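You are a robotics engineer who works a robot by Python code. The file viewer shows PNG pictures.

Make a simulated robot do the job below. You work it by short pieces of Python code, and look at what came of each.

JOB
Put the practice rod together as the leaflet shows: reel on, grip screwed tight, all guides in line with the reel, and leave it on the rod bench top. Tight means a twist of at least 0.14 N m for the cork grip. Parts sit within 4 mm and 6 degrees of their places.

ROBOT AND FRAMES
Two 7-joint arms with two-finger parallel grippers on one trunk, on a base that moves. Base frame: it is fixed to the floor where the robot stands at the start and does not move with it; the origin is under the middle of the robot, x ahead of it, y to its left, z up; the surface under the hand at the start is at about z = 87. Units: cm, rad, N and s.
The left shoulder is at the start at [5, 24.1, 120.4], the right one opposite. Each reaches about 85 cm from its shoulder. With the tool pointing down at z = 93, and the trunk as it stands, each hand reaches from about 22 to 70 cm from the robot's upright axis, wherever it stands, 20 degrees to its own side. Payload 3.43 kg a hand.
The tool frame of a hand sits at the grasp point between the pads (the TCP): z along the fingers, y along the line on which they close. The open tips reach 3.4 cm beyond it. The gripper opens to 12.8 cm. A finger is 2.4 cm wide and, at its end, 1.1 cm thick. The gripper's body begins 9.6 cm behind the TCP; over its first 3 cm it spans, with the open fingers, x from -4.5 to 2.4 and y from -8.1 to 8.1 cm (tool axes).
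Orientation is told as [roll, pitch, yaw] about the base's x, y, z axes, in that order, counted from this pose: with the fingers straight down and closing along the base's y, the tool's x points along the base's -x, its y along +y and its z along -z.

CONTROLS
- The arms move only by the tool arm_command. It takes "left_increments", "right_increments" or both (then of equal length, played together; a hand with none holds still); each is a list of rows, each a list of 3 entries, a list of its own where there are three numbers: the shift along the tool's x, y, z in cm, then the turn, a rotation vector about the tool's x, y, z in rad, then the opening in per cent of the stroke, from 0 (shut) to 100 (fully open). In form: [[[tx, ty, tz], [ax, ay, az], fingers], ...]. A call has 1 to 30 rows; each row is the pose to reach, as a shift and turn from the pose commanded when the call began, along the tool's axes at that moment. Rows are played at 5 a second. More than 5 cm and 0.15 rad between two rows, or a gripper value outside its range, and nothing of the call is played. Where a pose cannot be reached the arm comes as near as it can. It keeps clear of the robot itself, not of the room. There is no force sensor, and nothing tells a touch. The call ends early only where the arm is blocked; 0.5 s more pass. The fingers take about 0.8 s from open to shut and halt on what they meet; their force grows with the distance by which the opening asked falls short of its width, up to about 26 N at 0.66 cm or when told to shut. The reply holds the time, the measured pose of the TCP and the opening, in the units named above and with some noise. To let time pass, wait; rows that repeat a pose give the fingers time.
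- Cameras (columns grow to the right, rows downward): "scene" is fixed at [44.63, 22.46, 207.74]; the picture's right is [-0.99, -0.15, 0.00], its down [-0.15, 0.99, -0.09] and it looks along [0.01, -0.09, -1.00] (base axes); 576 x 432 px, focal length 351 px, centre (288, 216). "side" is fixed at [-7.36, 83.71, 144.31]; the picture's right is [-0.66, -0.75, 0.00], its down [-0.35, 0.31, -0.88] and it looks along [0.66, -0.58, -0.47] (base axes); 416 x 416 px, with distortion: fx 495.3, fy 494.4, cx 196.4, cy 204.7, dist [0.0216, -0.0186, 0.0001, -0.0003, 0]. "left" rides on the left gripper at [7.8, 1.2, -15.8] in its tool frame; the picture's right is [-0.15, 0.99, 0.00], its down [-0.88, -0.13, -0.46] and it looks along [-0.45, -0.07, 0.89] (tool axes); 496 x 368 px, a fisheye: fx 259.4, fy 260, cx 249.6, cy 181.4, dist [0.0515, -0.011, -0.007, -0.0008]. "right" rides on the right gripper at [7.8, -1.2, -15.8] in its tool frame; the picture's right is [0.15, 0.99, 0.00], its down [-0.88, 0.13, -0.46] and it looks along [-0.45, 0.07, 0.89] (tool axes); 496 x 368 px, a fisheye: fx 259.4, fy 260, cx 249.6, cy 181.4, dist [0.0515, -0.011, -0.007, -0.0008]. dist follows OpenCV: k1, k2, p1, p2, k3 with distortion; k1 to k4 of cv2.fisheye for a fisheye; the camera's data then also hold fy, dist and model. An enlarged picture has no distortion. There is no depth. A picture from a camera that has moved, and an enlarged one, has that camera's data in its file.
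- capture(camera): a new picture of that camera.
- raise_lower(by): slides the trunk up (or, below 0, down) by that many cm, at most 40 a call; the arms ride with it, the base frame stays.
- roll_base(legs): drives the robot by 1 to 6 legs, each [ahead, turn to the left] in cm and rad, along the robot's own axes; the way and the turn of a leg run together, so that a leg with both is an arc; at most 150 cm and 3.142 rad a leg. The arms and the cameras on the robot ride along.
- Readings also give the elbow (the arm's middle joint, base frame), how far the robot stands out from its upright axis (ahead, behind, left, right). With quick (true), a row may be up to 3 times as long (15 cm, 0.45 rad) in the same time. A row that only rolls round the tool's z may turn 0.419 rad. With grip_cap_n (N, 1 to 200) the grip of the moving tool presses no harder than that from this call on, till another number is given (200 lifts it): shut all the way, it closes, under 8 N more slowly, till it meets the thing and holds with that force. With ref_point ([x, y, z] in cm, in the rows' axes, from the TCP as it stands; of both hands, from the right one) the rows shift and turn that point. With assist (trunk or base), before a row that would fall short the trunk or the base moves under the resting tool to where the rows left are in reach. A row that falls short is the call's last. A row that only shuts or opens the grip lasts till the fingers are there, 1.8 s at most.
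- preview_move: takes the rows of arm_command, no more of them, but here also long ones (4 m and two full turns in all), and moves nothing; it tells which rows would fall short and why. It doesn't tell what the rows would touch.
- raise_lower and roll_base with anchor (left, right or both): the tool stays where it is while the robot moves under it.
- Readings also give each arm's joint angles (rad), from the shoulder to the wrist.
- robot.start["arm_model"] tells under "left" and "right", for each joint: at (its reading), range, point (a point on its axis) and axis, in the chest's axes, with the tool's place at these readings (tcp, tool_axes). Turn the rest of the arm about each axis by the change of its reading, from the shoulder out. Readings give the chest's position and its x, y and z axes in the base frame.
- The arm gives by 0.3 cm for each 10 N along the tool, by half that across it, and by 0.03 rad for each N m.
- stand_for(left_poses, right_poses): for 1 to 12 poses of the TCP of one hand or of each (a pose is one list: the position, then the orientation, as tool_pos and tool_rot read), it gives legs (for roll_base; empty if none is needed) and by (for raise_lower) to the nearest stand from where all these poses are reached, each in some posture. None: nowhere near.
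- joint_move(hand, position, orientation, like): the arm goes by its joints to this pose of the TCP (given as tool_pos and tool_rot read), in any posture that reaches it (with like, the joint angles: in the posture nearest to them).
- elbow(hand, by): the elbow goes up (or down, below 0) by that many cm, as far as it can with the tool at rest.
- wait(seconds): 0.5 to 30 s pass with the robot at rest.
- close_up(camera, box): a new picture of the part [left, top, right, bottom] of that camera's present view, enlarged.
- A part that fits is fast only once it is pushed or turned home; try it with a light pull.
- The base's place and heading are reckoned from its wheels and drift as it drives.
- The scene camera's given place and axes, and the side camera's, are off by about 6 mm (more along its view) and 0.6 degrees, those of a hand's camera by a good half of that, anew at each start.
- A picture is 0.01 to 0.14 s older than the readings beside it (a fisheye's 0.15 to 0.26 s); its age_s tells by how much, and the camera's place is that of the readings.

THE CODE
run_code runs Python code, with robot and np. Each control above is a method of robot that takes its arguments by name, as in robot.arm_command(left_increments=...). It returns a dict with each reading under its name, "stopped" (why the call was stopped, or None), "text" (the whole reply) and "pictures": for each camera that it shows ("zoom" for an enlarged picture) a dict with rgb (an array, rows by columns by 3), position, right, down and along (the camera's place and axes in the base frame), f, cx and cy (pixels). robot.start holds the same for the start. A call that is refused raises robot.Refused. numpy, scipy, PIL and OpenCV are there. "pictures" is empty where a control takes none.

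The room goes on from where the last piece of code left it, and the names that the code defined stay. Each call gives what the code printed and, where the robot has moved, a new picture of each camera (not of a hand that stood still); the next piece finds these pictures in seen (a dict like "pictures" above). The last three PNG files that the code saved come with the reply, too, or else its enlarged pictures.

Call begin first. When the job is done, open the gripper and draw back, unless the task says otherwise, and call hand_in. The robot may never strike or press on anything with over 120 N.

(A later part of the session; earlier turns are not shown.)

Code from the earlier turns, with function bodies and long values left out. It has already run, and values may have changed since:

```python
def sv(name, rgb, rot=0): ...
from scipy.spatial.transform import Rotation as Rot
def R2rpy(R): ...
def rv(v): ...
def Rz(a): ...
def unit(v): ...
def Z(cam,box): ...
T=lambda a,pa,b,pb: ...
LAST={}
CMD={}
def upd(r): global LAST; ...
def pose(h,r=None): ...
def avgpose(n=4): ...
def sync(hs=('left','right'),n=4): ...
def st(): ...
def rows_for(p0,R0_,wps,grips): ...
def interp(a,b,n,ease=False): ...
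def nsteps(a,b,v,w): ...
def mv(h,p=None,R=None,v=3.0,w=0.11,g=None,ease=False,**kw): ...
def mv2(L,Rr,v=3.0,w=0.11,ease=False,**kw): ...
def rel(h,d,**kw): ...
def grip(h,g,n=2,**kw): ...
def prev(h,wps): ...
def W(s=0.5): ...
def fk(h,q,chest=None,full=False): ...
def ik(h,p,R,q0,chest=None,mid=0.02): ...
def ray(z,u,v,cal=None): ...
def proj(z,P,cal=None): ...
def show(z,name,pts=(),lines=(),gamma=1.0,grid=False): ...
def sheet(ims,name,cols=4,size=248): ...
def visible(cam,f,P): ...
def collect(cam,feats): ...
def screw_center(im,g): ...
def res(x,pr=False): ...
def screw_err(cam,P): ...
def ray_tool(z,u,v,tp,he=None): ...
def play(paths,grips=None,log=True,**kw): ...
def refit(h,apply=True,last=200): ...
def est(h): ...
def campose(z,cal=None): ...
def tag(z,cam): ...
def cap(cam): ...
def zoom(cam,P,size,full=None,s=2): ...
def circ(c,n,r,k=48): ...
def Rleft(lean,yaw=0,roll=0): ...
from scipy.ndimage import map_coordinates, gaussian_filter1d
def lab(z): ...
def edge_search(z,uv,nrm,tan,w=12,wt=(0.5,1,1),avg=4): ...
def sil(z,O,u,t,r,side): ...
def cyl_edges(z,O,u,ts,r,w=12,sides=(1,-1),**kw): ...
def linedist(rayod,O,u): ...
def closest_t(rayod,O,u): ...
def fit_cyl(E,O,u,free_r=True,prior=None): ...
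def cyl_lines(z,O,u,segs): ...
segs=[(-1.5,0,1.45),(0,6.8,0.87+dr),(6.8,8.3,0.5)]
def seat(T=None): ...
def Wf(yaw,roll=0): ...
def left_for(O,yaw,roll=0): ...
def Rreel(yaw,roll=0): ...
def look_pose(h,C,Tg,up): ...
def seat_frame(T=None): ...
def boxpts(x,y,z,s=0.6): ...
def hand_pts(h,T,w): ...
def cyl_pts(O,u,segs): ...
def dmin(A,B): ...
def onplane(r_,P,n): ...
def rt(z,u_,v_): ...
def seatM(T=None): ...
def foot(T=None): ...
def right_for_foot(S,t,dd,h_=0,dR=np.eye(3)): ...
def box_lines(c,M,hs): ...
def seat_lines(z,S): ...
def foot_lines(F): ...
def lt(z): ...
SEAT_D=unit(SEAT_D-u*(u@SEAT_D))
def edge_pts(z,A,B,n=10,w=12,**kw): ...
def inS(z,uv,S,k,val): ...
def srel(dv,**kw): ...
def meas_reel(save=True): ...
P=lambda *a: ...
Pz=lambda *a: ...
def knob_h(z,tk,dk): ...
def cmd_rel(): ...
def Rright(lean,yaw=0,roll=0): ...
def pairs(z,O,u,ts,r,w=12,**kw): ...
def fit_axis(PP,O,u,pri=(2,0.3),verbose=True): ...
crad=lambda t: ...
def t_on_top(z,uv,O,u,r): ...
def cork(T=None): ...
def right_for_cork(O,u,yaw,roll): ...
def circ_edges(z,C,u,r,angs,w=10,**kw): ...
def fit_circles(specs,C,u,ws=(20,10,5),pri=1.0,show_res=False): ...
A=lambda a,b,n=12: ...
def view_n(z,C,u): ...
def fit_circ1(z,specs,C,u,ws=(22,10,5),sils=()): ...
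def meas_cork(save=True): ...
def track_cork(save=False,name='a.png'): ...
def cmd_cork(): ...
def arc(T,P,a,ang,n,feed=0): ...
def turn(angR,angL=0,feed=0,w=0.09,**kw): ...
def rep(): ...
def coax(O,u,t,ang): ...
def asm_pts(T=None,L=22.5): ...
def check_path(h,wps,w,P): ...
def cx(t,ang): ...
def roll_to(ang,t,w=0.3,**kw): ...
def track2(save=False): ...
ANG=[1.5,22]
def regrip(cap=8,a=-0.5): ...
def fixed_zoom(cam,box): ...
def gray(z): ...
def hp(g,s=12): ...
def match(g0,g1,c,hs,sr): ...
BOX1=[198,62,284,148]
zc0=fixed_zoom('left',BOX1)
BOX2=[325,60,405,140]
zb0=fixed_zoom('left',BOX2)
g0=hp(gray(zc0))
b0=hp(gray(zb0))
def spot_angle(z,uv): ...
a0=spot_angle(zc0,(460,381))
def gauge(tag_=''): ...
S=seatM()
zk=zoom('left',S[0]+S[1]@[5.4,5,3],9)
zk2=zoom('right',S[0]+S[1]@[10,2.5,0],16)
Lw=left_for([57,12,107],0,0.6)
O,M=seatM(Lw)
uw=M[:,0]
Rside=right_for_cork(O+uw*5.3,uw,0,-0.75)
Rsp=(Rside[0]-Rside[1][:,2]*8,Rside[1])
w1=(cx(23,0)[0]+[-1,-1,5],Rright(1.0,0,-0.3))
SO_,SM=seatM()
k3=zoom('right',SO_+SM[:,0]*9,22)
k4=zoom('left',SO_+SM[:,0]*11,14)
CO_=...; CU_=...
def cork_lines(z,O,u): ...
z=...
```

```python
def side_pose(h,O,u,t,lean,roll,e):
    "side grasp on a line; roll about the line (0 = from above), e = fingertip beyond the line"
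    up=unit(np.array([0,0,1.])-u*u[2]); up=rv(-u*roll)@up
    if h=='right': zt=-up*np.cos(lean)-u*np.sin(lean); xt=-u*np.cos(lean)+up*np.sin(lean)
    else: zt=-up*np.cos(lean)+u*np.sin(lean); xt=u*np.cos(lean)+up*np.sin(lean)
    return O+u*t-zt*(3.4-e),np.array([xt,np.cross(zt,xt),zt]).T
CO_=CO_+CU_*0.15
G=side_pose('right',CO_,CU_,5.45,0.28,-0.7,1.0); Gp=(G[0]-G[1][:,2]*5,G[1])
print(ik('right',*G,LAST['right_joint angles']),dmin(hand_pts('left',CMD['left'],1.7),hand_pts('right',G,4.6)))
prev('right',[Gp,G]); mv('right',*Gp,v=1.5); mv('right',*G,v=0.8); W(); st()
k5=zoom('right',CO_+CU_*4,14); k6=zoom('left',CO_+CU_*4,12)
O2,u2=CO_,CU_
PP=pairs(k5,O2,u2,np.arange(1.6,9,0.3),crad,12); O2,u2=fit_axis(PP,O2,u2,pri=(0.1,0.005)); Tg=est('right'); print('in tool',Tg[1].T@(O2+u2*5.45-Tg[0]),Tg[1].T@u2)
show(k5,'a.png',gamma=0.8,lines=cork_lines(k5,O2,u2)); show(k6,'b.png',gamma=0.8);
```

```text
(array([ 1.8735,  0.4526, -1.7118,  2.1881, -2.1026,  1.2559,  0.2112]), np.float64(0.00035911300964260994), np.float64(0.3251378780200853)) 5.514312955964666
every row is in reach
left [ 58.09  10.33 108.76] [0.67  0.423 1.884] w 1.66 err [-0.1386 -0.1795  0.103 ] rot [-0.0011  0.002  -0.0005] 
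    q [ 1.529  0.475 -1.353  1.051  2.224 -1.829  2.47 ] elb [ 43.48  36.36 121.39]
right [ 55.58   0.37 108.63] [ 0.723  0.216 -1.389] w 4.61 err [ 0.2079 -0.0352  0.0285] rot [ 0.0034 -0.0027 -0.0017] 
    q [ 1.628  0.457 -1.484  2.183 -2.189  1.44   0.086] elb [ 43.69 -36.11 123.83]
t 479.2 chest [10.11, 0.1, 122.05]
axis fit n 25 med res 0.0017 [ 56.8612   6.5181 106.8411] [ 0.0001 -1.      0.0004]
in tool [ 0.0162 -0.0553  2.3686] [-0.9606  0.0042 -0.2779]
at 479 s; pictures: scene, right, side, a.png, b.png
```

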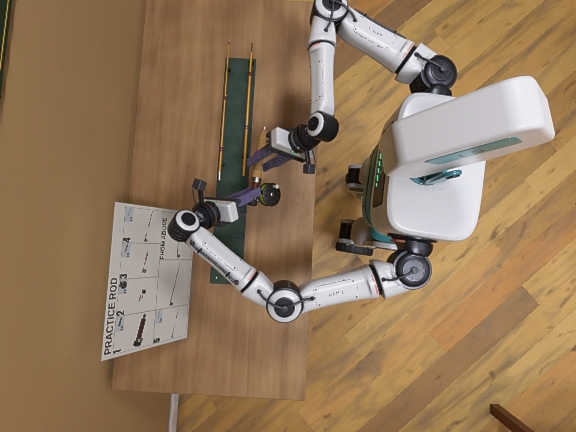

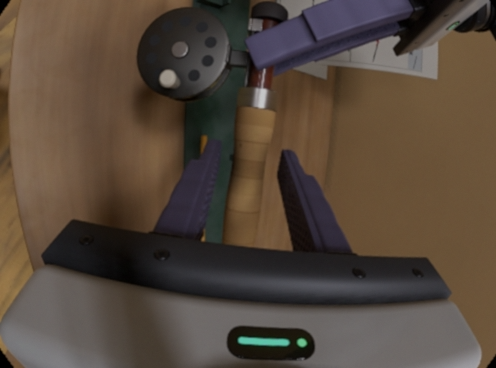

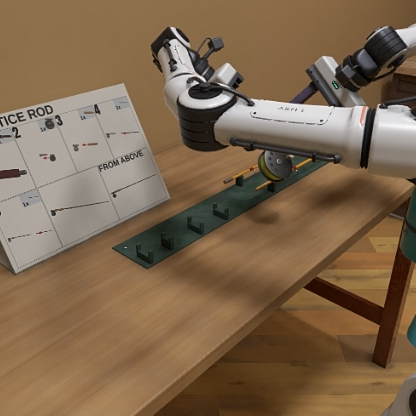

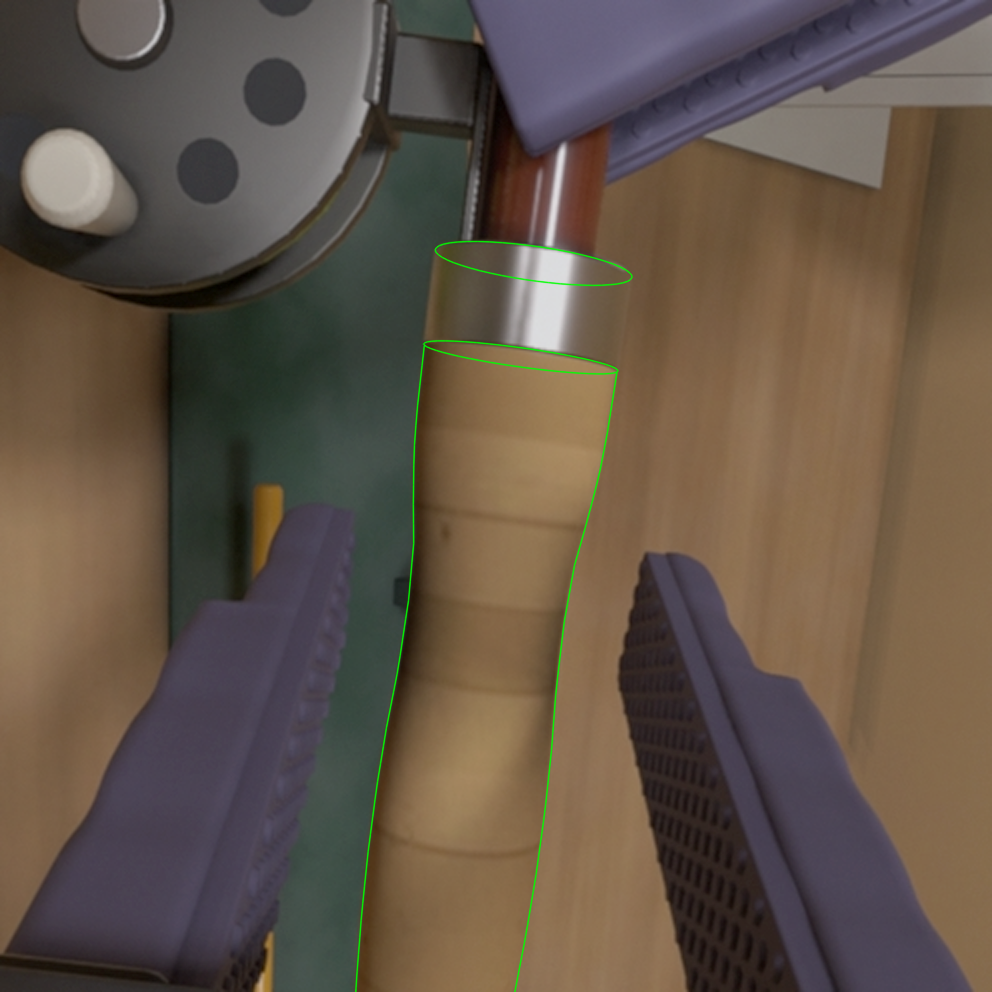

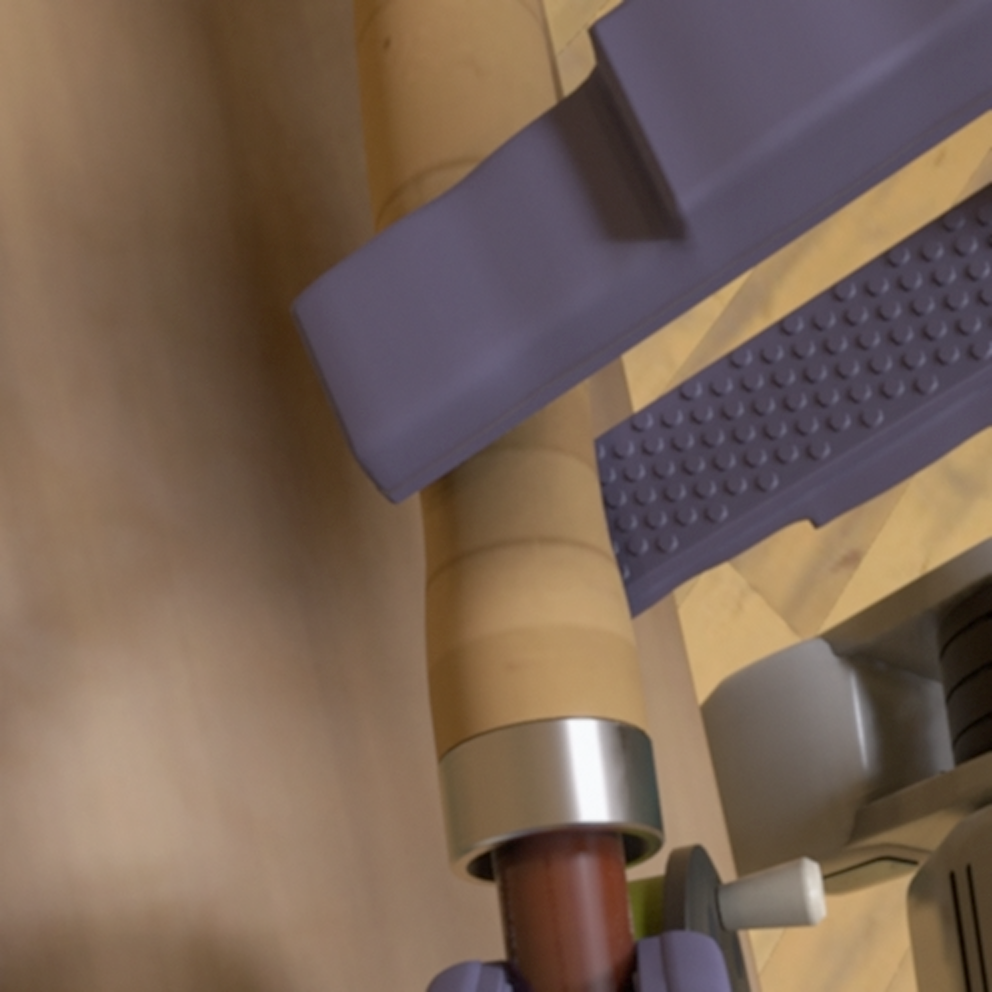

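```python
grip('right',0,grip_cap_n=6,log=False); W(); grip('right',0,grip_cap_n=200,log=False); W(); print(LAST['right_grip_width'])
Tg=est('right'); CORK_R=(Tg[1].T@(O2-Tg[0]),Tg[1].T@u2)
BOX3=[150,5,300,135]; ra=fixed_zoom('right',BOX3)
grip('left',18,log=False); W(1); rb=fixed_zoom('right',BOX3); print(LAST['left_grip_width'])
sv('a.png',np.hstack([np.asarray(ra['rgb']),np.asarray(rb['rgb'])]))
```

```text
2.45
2.24
at 486 s; pictures: scene, right, left, side, a.png
```

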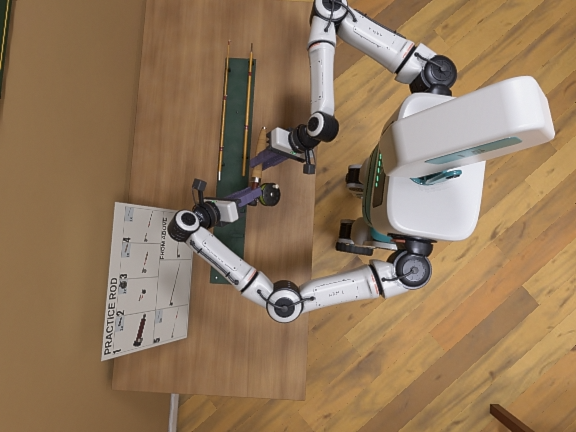

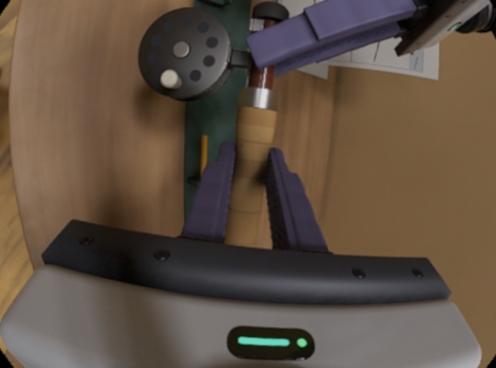

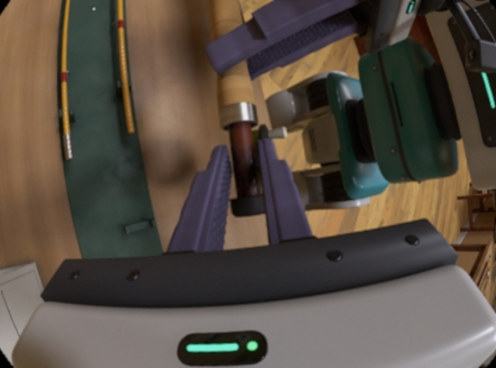

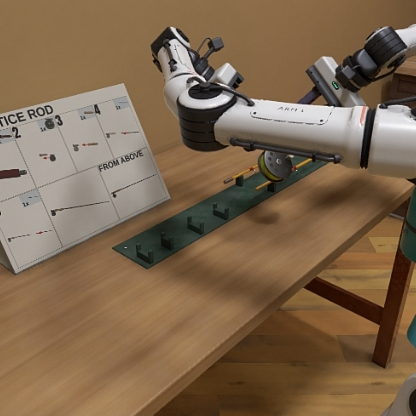

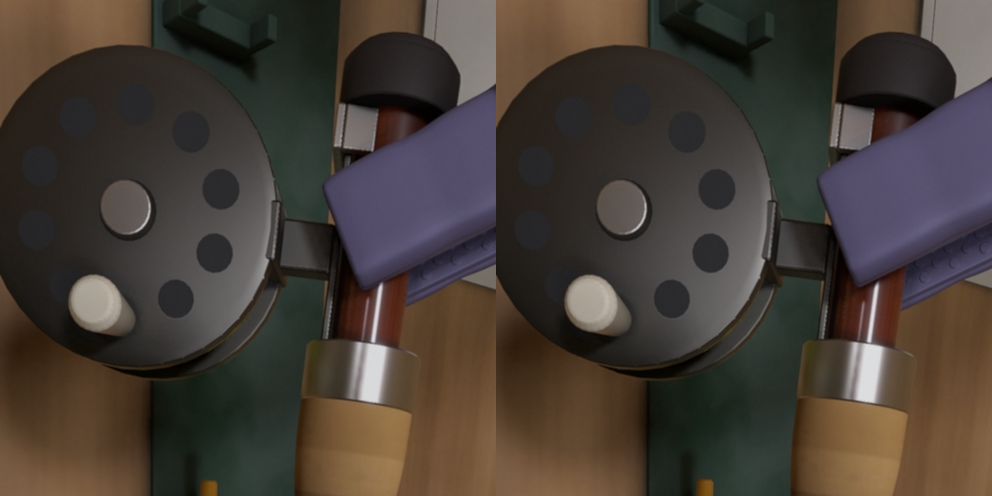

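```python
grip('left',36,log=False)
CO_,CU_=cork(CMD['right']); SOc=CO_-CU_*5.35
G=side_pose('left',SOc,CU_,-0.6,0.52,0.6,1.25); print(G[0]-CMD['left'][0],Rot.from_matrix(G[1]@CMD['left'][1].T).as_rotvec())
mv('left',*G,v=0.7); W()
CO_,CU_=cork(); SOe=CO_-CU_*5.35
k7=zoom('left',SOe+CU_*3,14); Tl=est('left')
PP=pairs(k7,SOe,CU_,np.arange(1.2,4.8,0.3),0.875,14)+pairs(k7,SOe,CU_,np.arange(7,9,0.3),lambda t:crad(t-5.35),14); O3,u3=fit_axis(PP,SOe,CU_,pri=(0.1,0.005)); print('in left tool',Tl[1].T@(O3-u3*0.6-Tl[0]),Tl[1].T@u3)
show(k7,'a.png',gamma=0.8,lines=cyl_lines(k7,O3,u3,segs[:2])); sv('b.png',fixed_zoom('right',[180,0,320,110])['img'])
```

```text
[-0.3414  3.0333 -0.3139] [-0.0045  0.     -0.0014]
axis fit n 19 med res 0.0024 [ 56.847   11.8646 106.8053] [ 0.0036 -1.      0.0019]
in left tool [0.0236 0.0119 2.1747] [ 0.8687 -0.0013  0.4953]
at 489 s; pictures: scene, left, side, a.png, b.png
```

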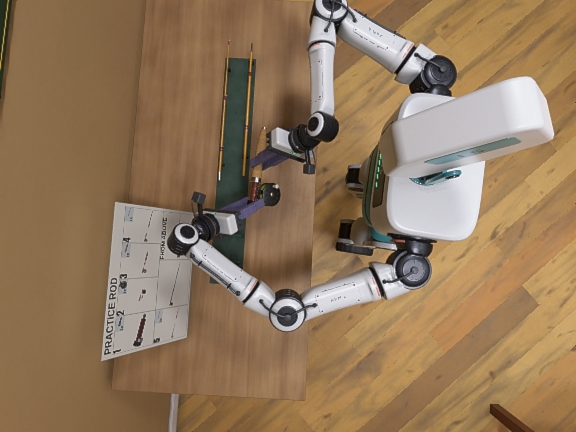

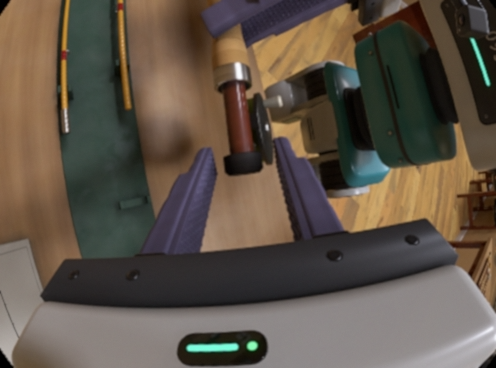

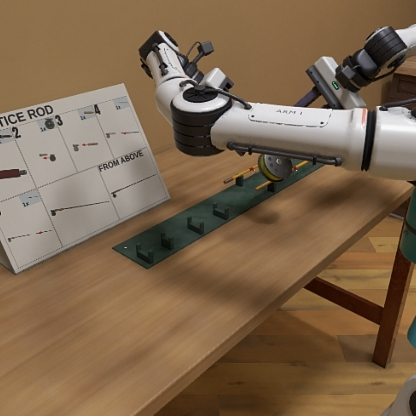

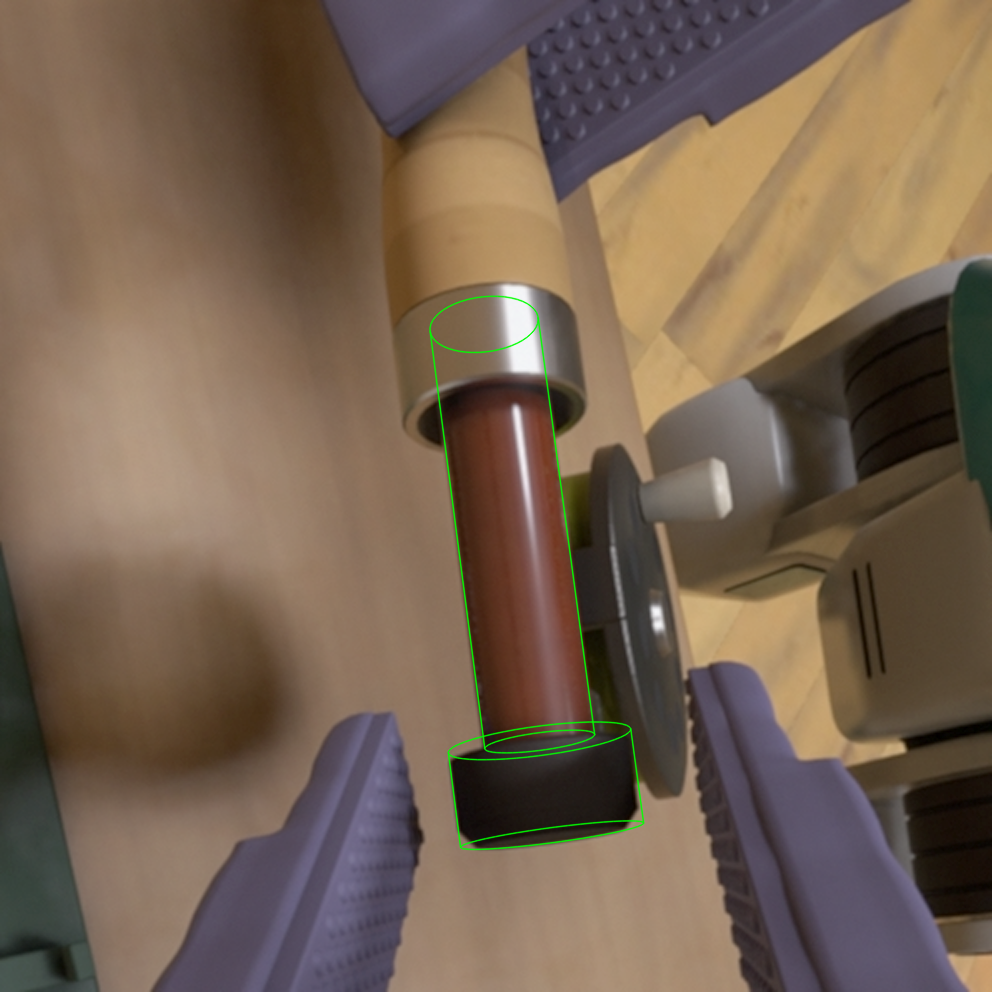

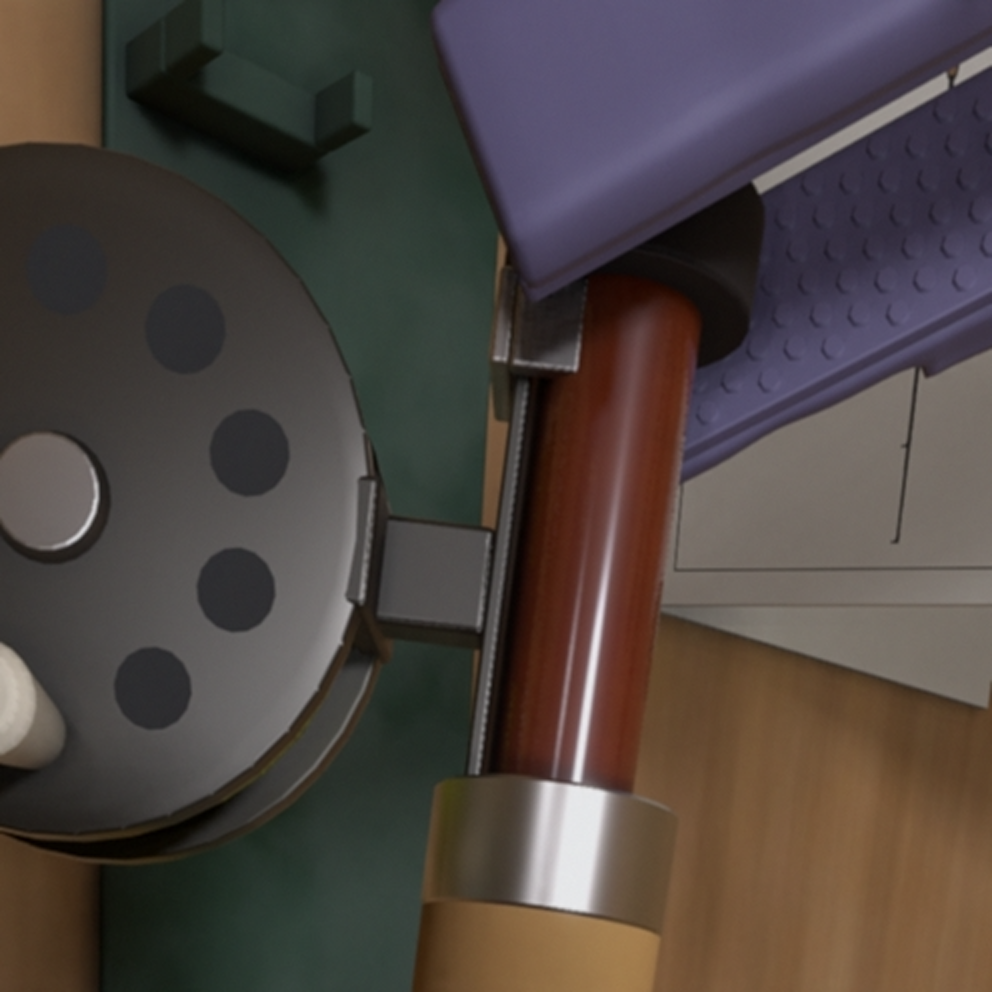

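```python
BOX1=[205,35,291,121]; BOX2=[285,62,365,142]
zbf=fixed_zoom('left',BOX2)
grip('left',0,grip_cap_n=6,log=False); W(); grip('left',0,grip_cap_n=200,log=False); W(); print(LAST['left_grip_width'])
Tl=est('left'); O3=O3+Tl[1]@[0,0.06,0]
SEAT_L=(Tl[1].T@(O3-Tl[0]),Tl[1].T@u3); SEAT_D=unit(SEAT_D-SEAT_L[1]*(SEAT_L[1]@SEAT_D))
zc0=fixed_zoom('left',BOX1); zb0=fixed_zoom('left',BOX2); print(match(hp(gray(zbf)),hp(gray(zb0)),(500,500),(380,380),(60,60)))
show(zc0,'a.png',gamma=0.8); show(zb0,'b.png');
```

```text
2.73
[ 1.1059 -0.8971  0.9952]
at 493 s; pictures: scene, left, side, a.png, b.png
```

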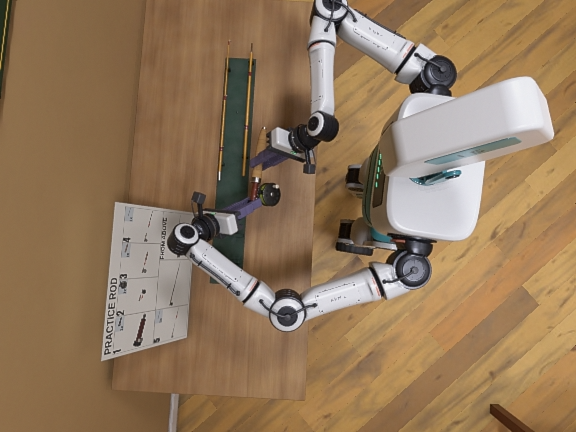

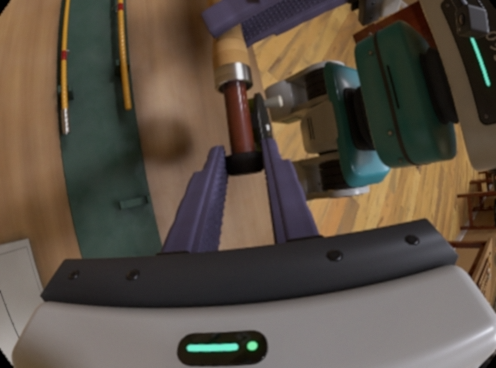

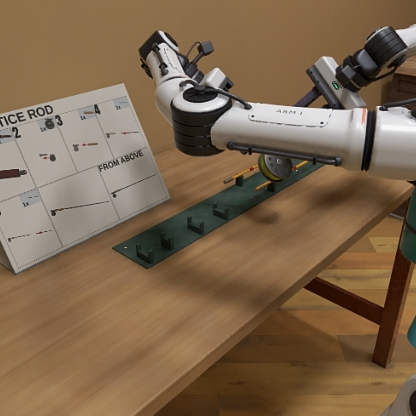

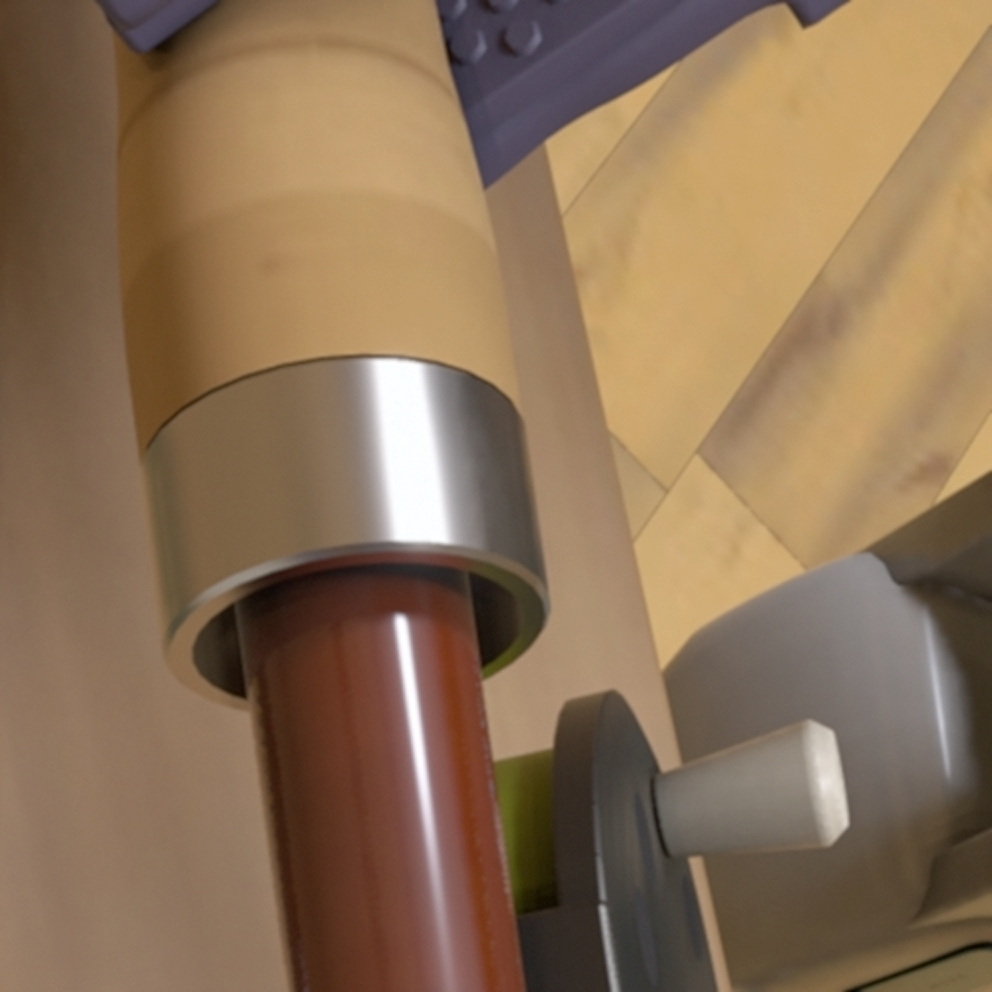

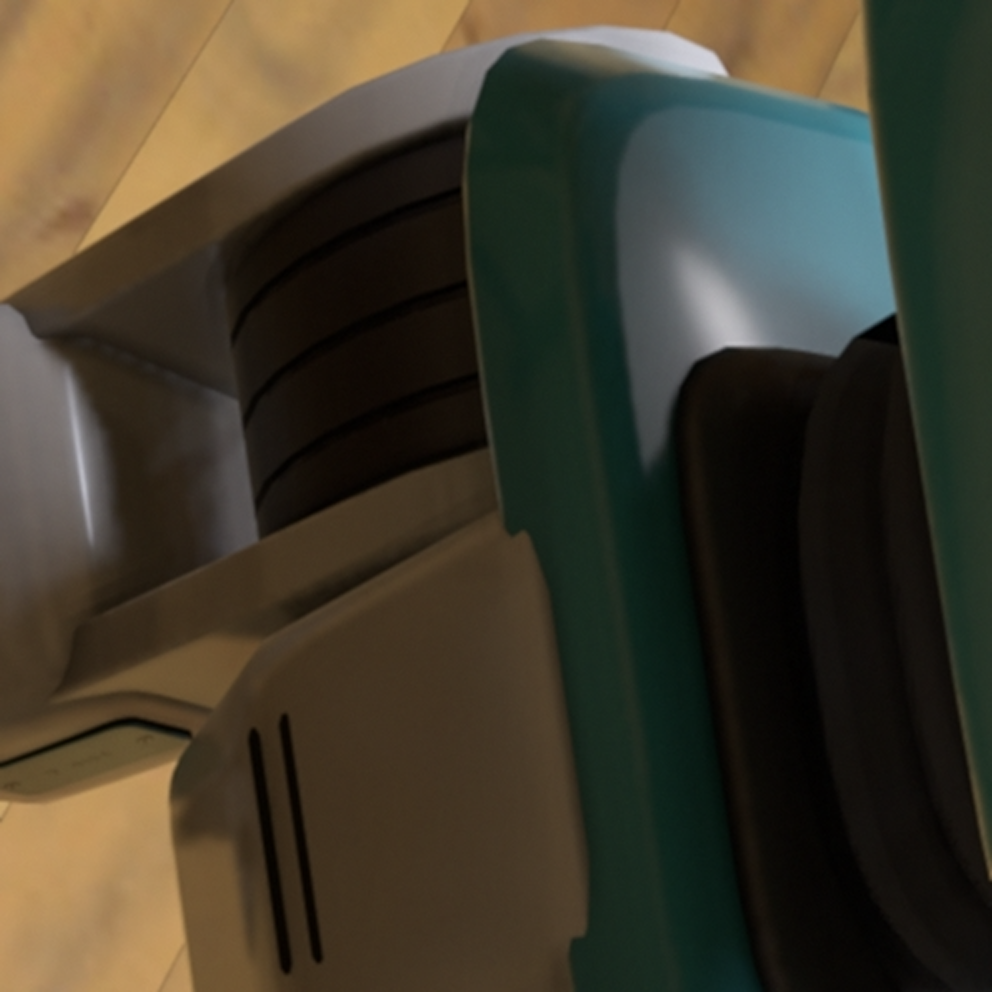

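```python
g0=hp(gray(zc0)); a0=spot_angle(zc0,(272,263)); SO_,SM=seatM(); WR=[0]
def gauge(tag_=''):
    z=fixed_zoom('left',BOX1); g=hp(gray(z))
    m=match(g0,g,(284,256),(38,24),(100,25)); k=match(g0,g,(815,785),(36,62),(120,30)); b=match(g0,g,(800,370),(130,110),(50,50))
    ang=spot_angle(z,(272+m[0],263+m[1]))-a0
    r0=ray(zc0,800,370)[1]; r1=ray(zc0,800+b[0],370+b[1])[1]; a=-SM[:,0]
    r0p=r0-a*(r0@a); r1p=r1-a*(r1@a); tw=-np.cross(unit(r0p),unit(r1p))@a/0.87
    eL=Rot.from_matrix(pose('left')[1]@CMD['left'][1].T).as_rotvec()
    print(tag_,'wrist %.2f cork %.3f (%.2f) seat %.3f floor %.1f %.1f twist %.4f = %.2f Nm'%(WR[0],ang,m[2],k[0]/640,b[0],b[1],tw,tw/0.03),'Lrot',eL.round(4),'w',LAST['right_grip_width'],LAST['left_grip_width'])
    return z,tw/0.03,k[0]/640
gauge()
for i in range(8):
    turn(0.04,0,0,w=0.02); WR[0]+=0.04; z,tq,sl=gauge()
    if tq>0.24 or sl>0.06: break
show(z,'a.png',gamma=0.8);
```

```text
wrist 0.00 cork 0.000 (0.95) seat 0.000 floor -0.0 -0.0 twist 0.0000 = 0.00 Nm Lrot [0.005  0.0034 0.0015] w 2.45 2.73
 wrist 0.04 cork 0.029 (0.95) seat 0.001 floor -15.6 1.4 twist 0.0070 = 0.23 Nm Lrot [0.002  0.0063 0.0029] w 2.45 2.73
 wrist 0.08 cork 0.057 (0.93) seat 0.001 floor -10.0 2.4 twist 0.0046 = 0.15 Nm Lrot [0.0046 0.0081 0.0005] w 2.45 2.73
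 wrist 0.12 cork 0.097 (0.91) seat 0.003 floor -11.8 2.2 twist 0.0054 = 0.18 Nm Lrot [0.0046 0.0081 0.0005] w 2.45 2.73
 wrist 0.16 cork 0.143 (0.90) seat 0.004 floor -17.9 1.2 twist 0.0080 = 0.27 Nm Lrot [ 0.004   0.0098 -0.0003] w 2.45 2.73
at 496 s; pictures: scene, right, side, a.png
```

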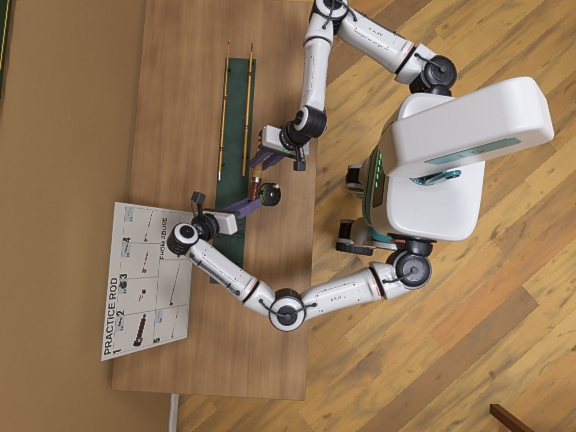

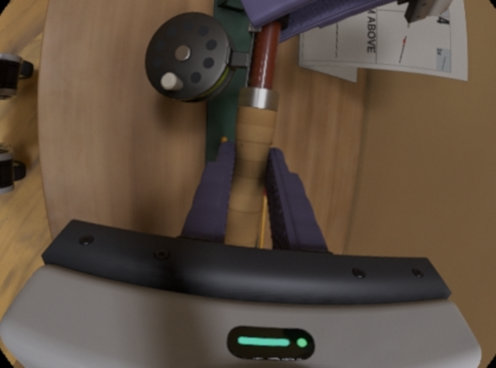

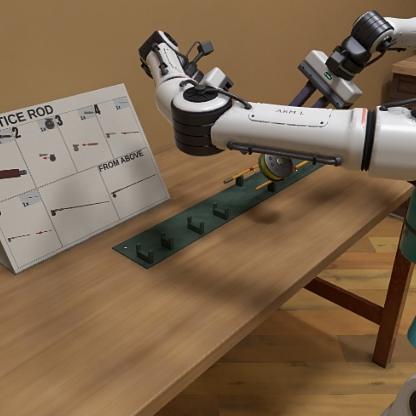

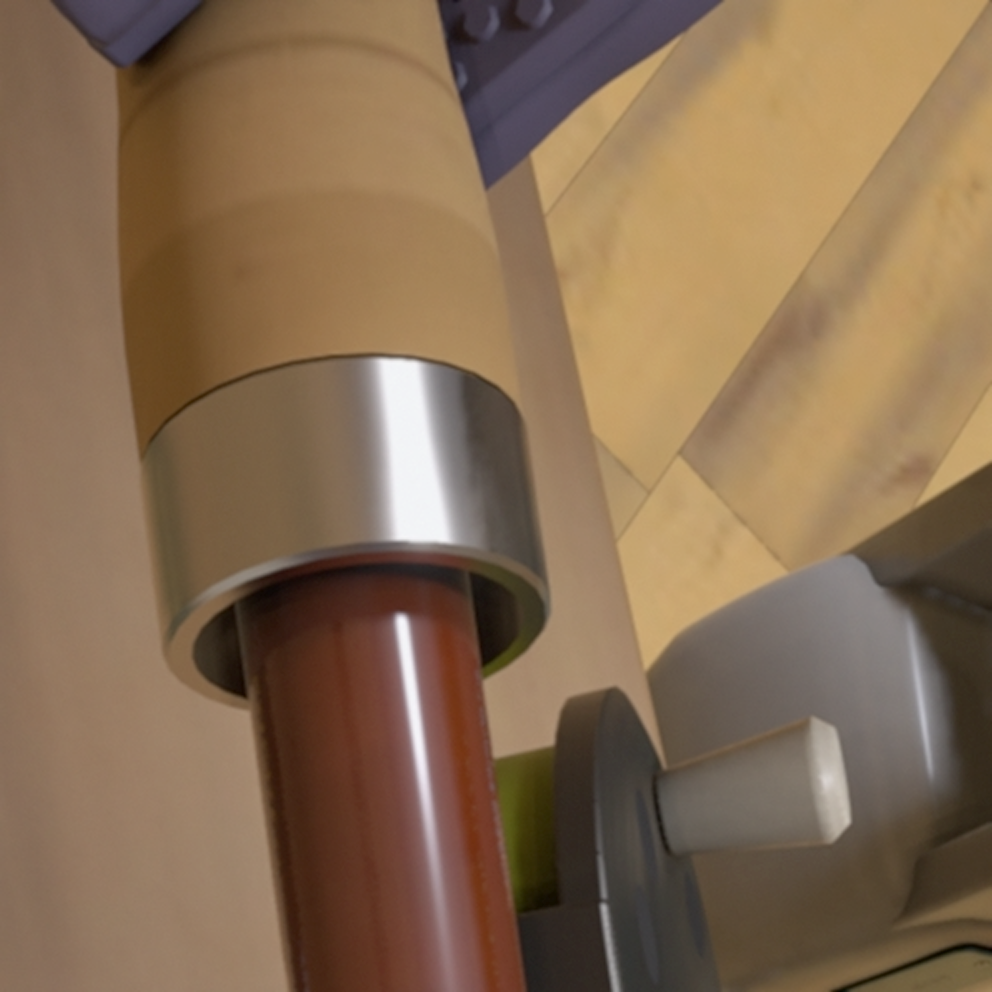

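```python
tqs=[]
for i in range(5):
    turn(0.012,0,0,w=0.02); WR[0]+=0.012; z,tq,sl=gauge(); tqs.append(tq)
print('mean',np.mean(tqs))
grip('left',30,log=False); W(1)
z=fixed_zoom('left',BOX1); b=match(g0,hp(gray(z)),(800,370),(130,110),(50,50)); print('unloaded floor',b,Rot.from_matrix(pose('left')[1]@CMD['left'][1].T).as_rotvec())
show(z,'a.png',gamma=0.8);
```

```text
wrist 0.17 cork 0.146 (0.91) seat 0.004 floor -15.0 3.7 twist 0.0069 = 0.23 Nm Lrot [0.0046 0.0081 0.0045] w 2.45 2.73
 wrist 0.18 cork 0.154 (0.90) seat 0.005 floor -11.8 0.2 twist 0.0053 = 0.18 Nm Lrot [0.0027 0.0075 0.0055] w 2.45 2.73
 wrist 0.20 cork 0.169 (0.90) seat 0.006 floor -17.6 -3.7 twist 0.0076 = 0.25 Nm Lrot [ 0.005   0.0101 -0.0003] w 2.45 2.73
 wrist 0.21 cork 0.174 (0.89) seat 0.006 floor -15.2 -5.4 twist 0.0064 = 0.21 Nm Lrot [0.0089 0.0076 0.0033] w 2.45 2.73
 wrist 0.22 cork 0.182 (0.89) seat 0.007 floor -16.1 0.8 twist 0.0072 = 0.24 Nm Lrot [0.0047 0.011  0.0023] w 2.45 2.73
mean 0.2224371132323666
unloaded floor [-1.6206 13.3752  0.9867] [-0.0028  0.0018  0.0021]
at 500 s; pictures: scene, right, left, side, a.png
```

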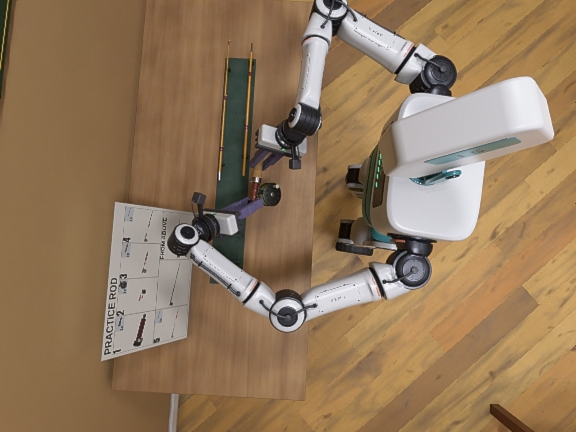

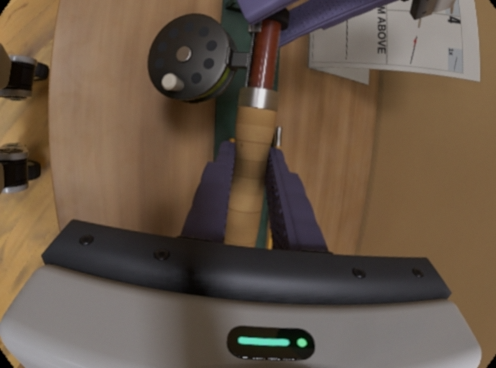

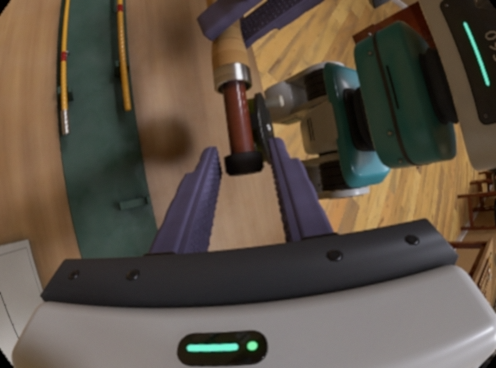

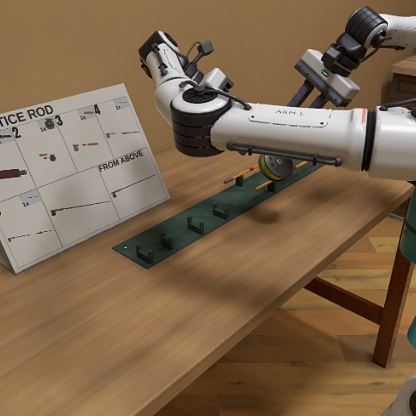

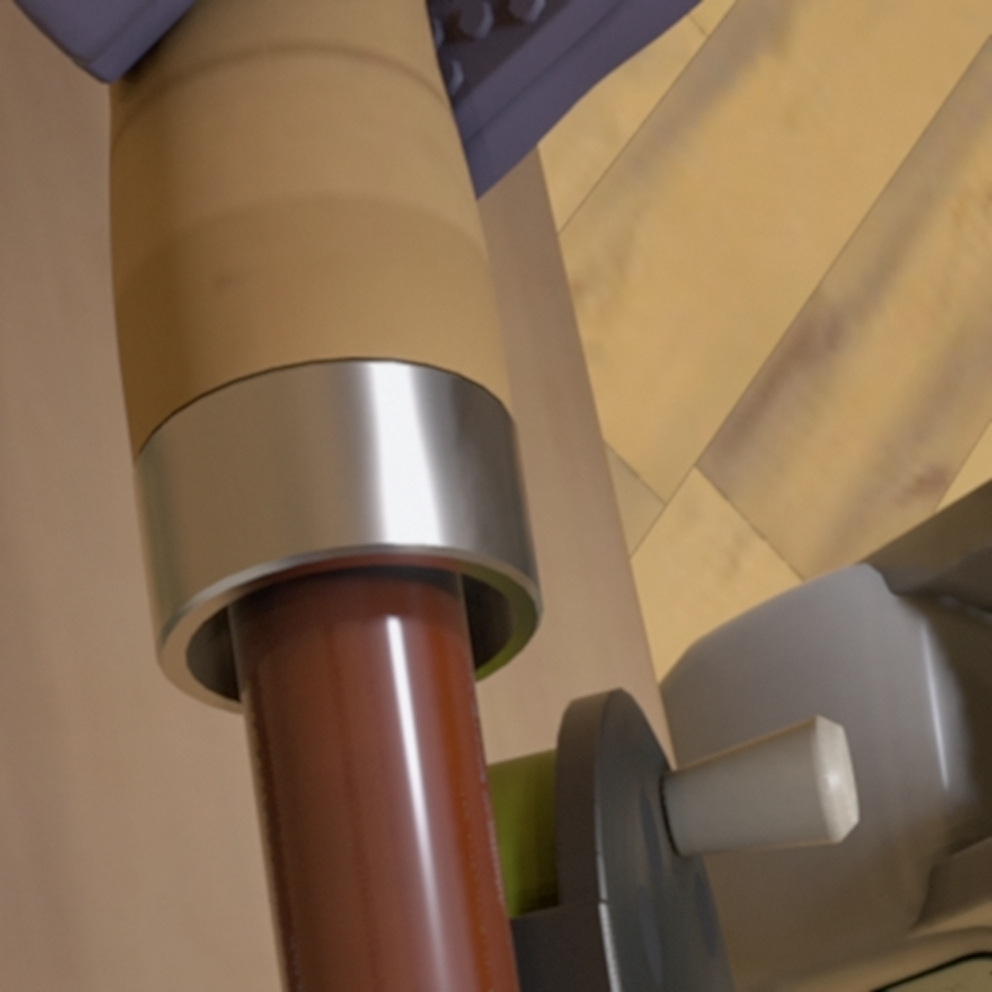

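```python
def reel_frame(O,u,rho):
    d=rv(-u*rho)@unit(np.array([0,0,-1.])+u*u[2]); return np.array([u,d,np.cross(d,u)]).T
def reel_lines(O,M):
    P=lambda *a:O+M@np.array(a); h=M[:,2]
    return [circ(P(3.09,5.98,1.22),h,3.58),circ(P(3.09,5.98,-1.22),h,3.58),circ(P(3.09,5.98,1.6),h,0.58),circ(P(5.42,5.98,3.11),h,0.4)]
CO_,CU_=cork(); SOe=CO_-CU_*5.35
k7=zoom('left',SOe+CU_*3,14)
PP=pairs(k7,SOe,CU_,np.arange(1.2,4.8,0.3),0.875,14)+pairs(k7,SOe,CU_,np.arange(7,9,0.3),lambda t:crad(t-5.35),14); O3,u3=fit_axis(PP,SOe,CU_,pri=(0.1,0.005))
def reel_rho(z,O,u,rho0,w=0.12):
    L=lab(z); rs=np.arange(rho0-w,rho0+w,0.001); out=[]
    for dt in (-0.15,0,0.15):
        uv=proj(z,np.array([O+reel_frame(O,u,r)@[5.42+dt,5.98,3.11] for r in rs]))
        out.append(rs[np.argmin(gaussian_filter1d(map_coordinates(L[...,0],[uv[:,1],uv[:,0]],order=1),3,order=1))])
    return np.median(out)
rho=reel_rho(k7,O3,u3,0.79); print(rho)
M=reel_frame(O3,u3,rho); show(k7,'a.png',gamma=0.8,lines=reel_lines(O3,M))
k8=zoom('right',SOe+M@[4,3,0],15); show(k8,'b.png',gamma=0.8,lines=reel_lines(SOe,M)+cork_lines(k8,CO_,CU_))
Tg=est('right'); ASM_R=(Tg[1].T@(SOe-Tg[0]),Tg[1].T@reel_frame(SOe,CU_,rho))
mv('left',CMD['left'][0]-CMD['left'][1][:,2]*7,v=1.5); mv('left',[54,45,112],Rleft(0.3,0,0))
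```

```text
axis fit n 19 med res 0.0019 [ 56.6964  11.8921 106.7816] [ 0.0089 -1.      0.0027]
0.8070000000000002
at 504 s; pictures: scene, left, side, a.png, b.png
```

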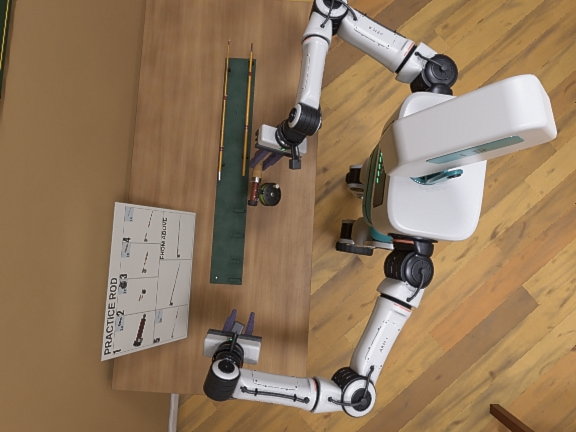

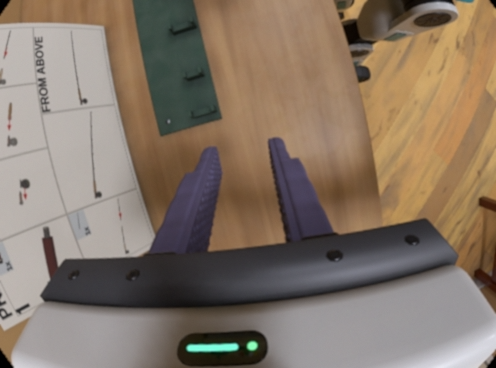

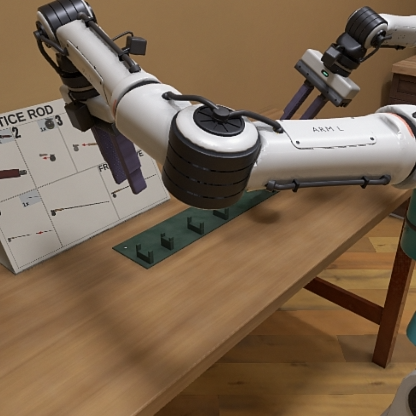

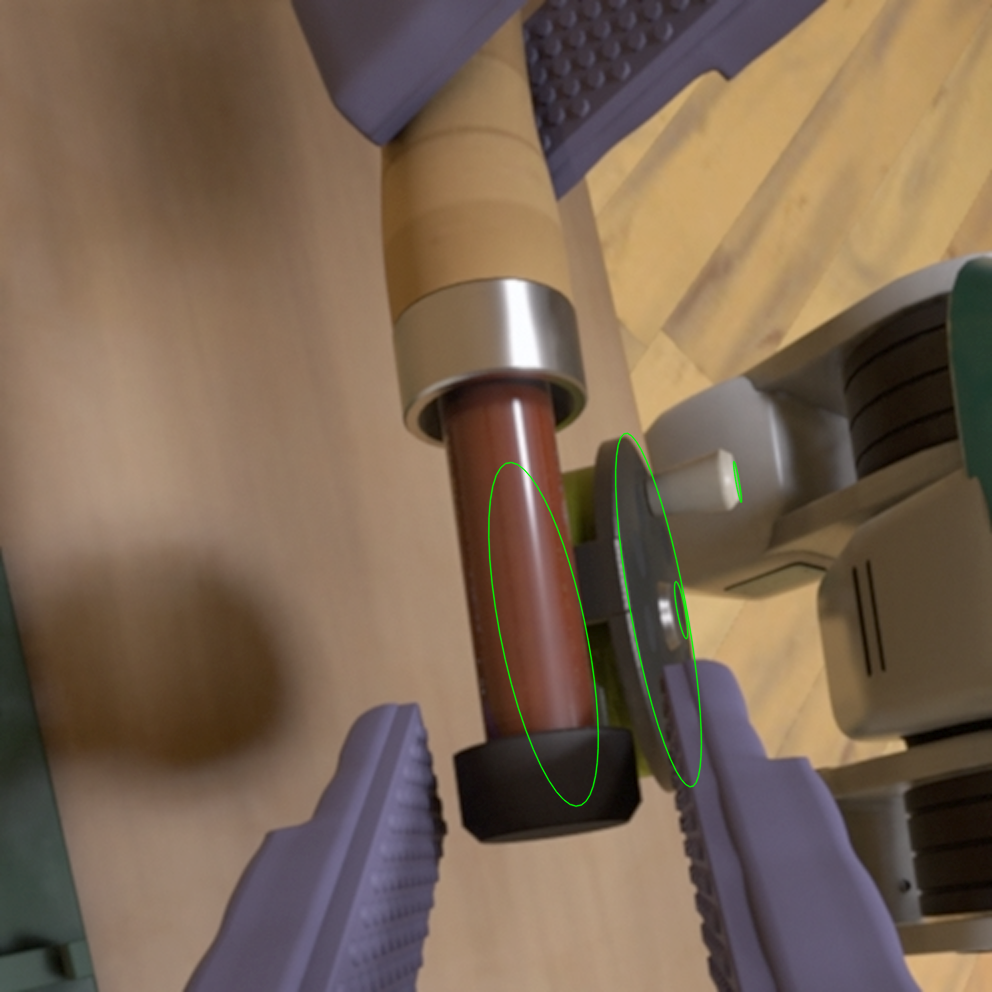

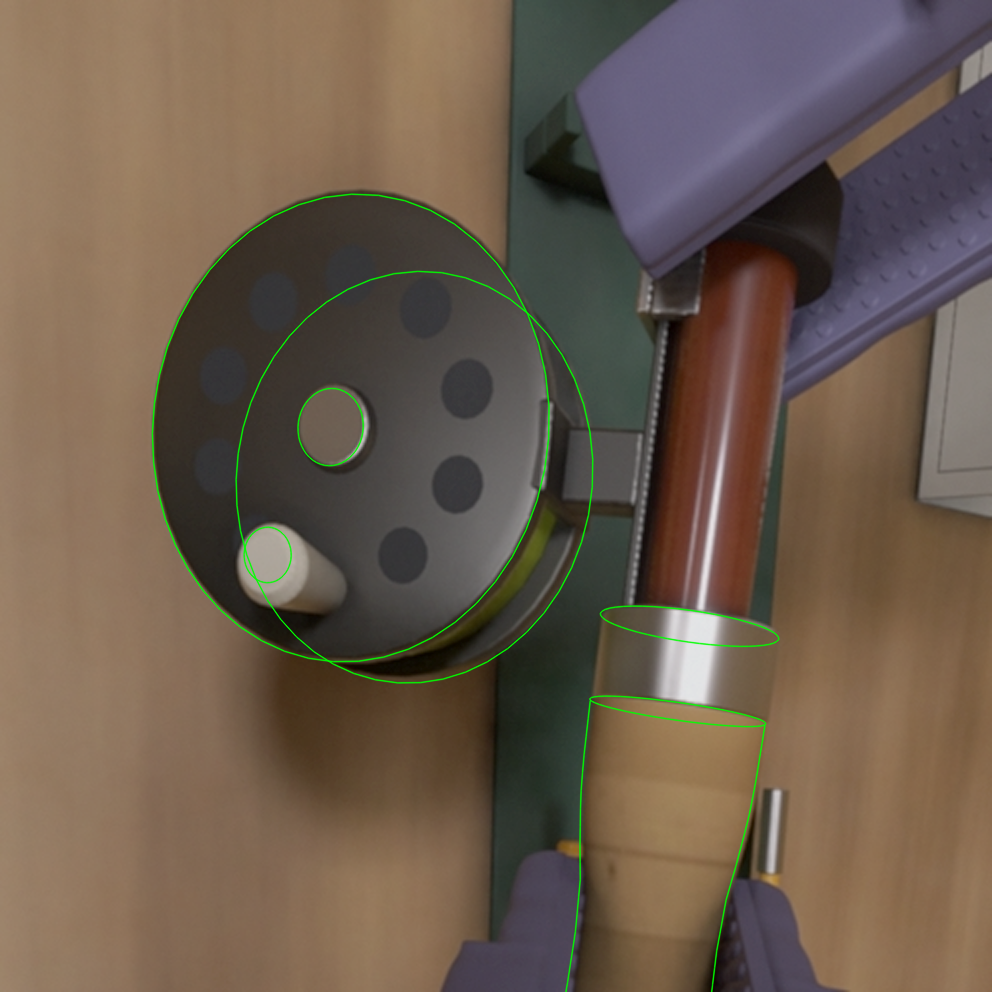

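```python
def hand_for(ASM,O,M): R=M@ASM[1].T; return np.array(O,float)-R@ASM[0],R
ut=np.array([np.sin(0.09),-np.cos(0.09),0]); Op=np.array([52.0,22,88.9]); Mp=reel_frame(Op,ut,1.535)
Pd=hand_for(ASM_R,Op,Mp); print(Pd[0],R2rpy(Pd[1]),ik('right',*Pd,LAST['right_joint angles']))
print('lowest finger point',hand_pts('right',Pd,2.5)[:,2].min())
Ph=(Pd[0]+[0,0,6],Pd[1]); prev('right',[Ph,Pd])
mv('right',*Ph,v=1.5,w=0.06,ease=True); mv('right',Pd[0]+[0,0,1],v=1); W(); refit('right'); mv('right',Pd[0]+[0,0,0.3],v=0.3); W(); st()
z=zoom('side',Op+ut*8+[-0.3,-1.1,0.2],26); show(z,'a.png')
z=zoom('right',Op+Mp@[4,3,0],15); show(z,'b.png',gamma=0.8);
```

```text
[53.5987 10.6237 91.0866] [-0.2574  0.2748 -1.5545] (array([ 1.4031, -0.0093, -1.6329,  1.1213, -1.3357,  1.3239, -0.5469]), np.float64(0.0002672623763532609), np.float64(0.3921367742031234))
lowest finger point 86.96892612234281
every row is in reach
refit right 45 [ 0.0004 -0.0001 -0.0003  0.0092  0.0131 -0.0043] 0.9306094026402277
left [ 54.08  44.74 111.92] [-0.001  0.298  1.569] w 3.8 err [ 0.08 -0.26 -0.08] rot [ 0.002  -0.001  -0.0015] 
    q [ 1.873  1.285 -1.571  1.398  1.911 -1.822  1.775] elb [ 25.44  53.28 125.63]
right [53.66 10.74 91.6 ] [-0.26   0.277 -1.557] w 2.45 err [0.0613 0.1163 0.2134] rot [ 0.0018  0.0026 -0.0015] 
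    q [ 1.306 -0.014 -1.463  1.121 -1.499  1.431 -0.527] elb [ 45.06 -21.77 114.12]
t 511.9 chest [10.08, 0.11, 122.39]
at 512 s; pictures: scene, right, side, a.png, b.png
```

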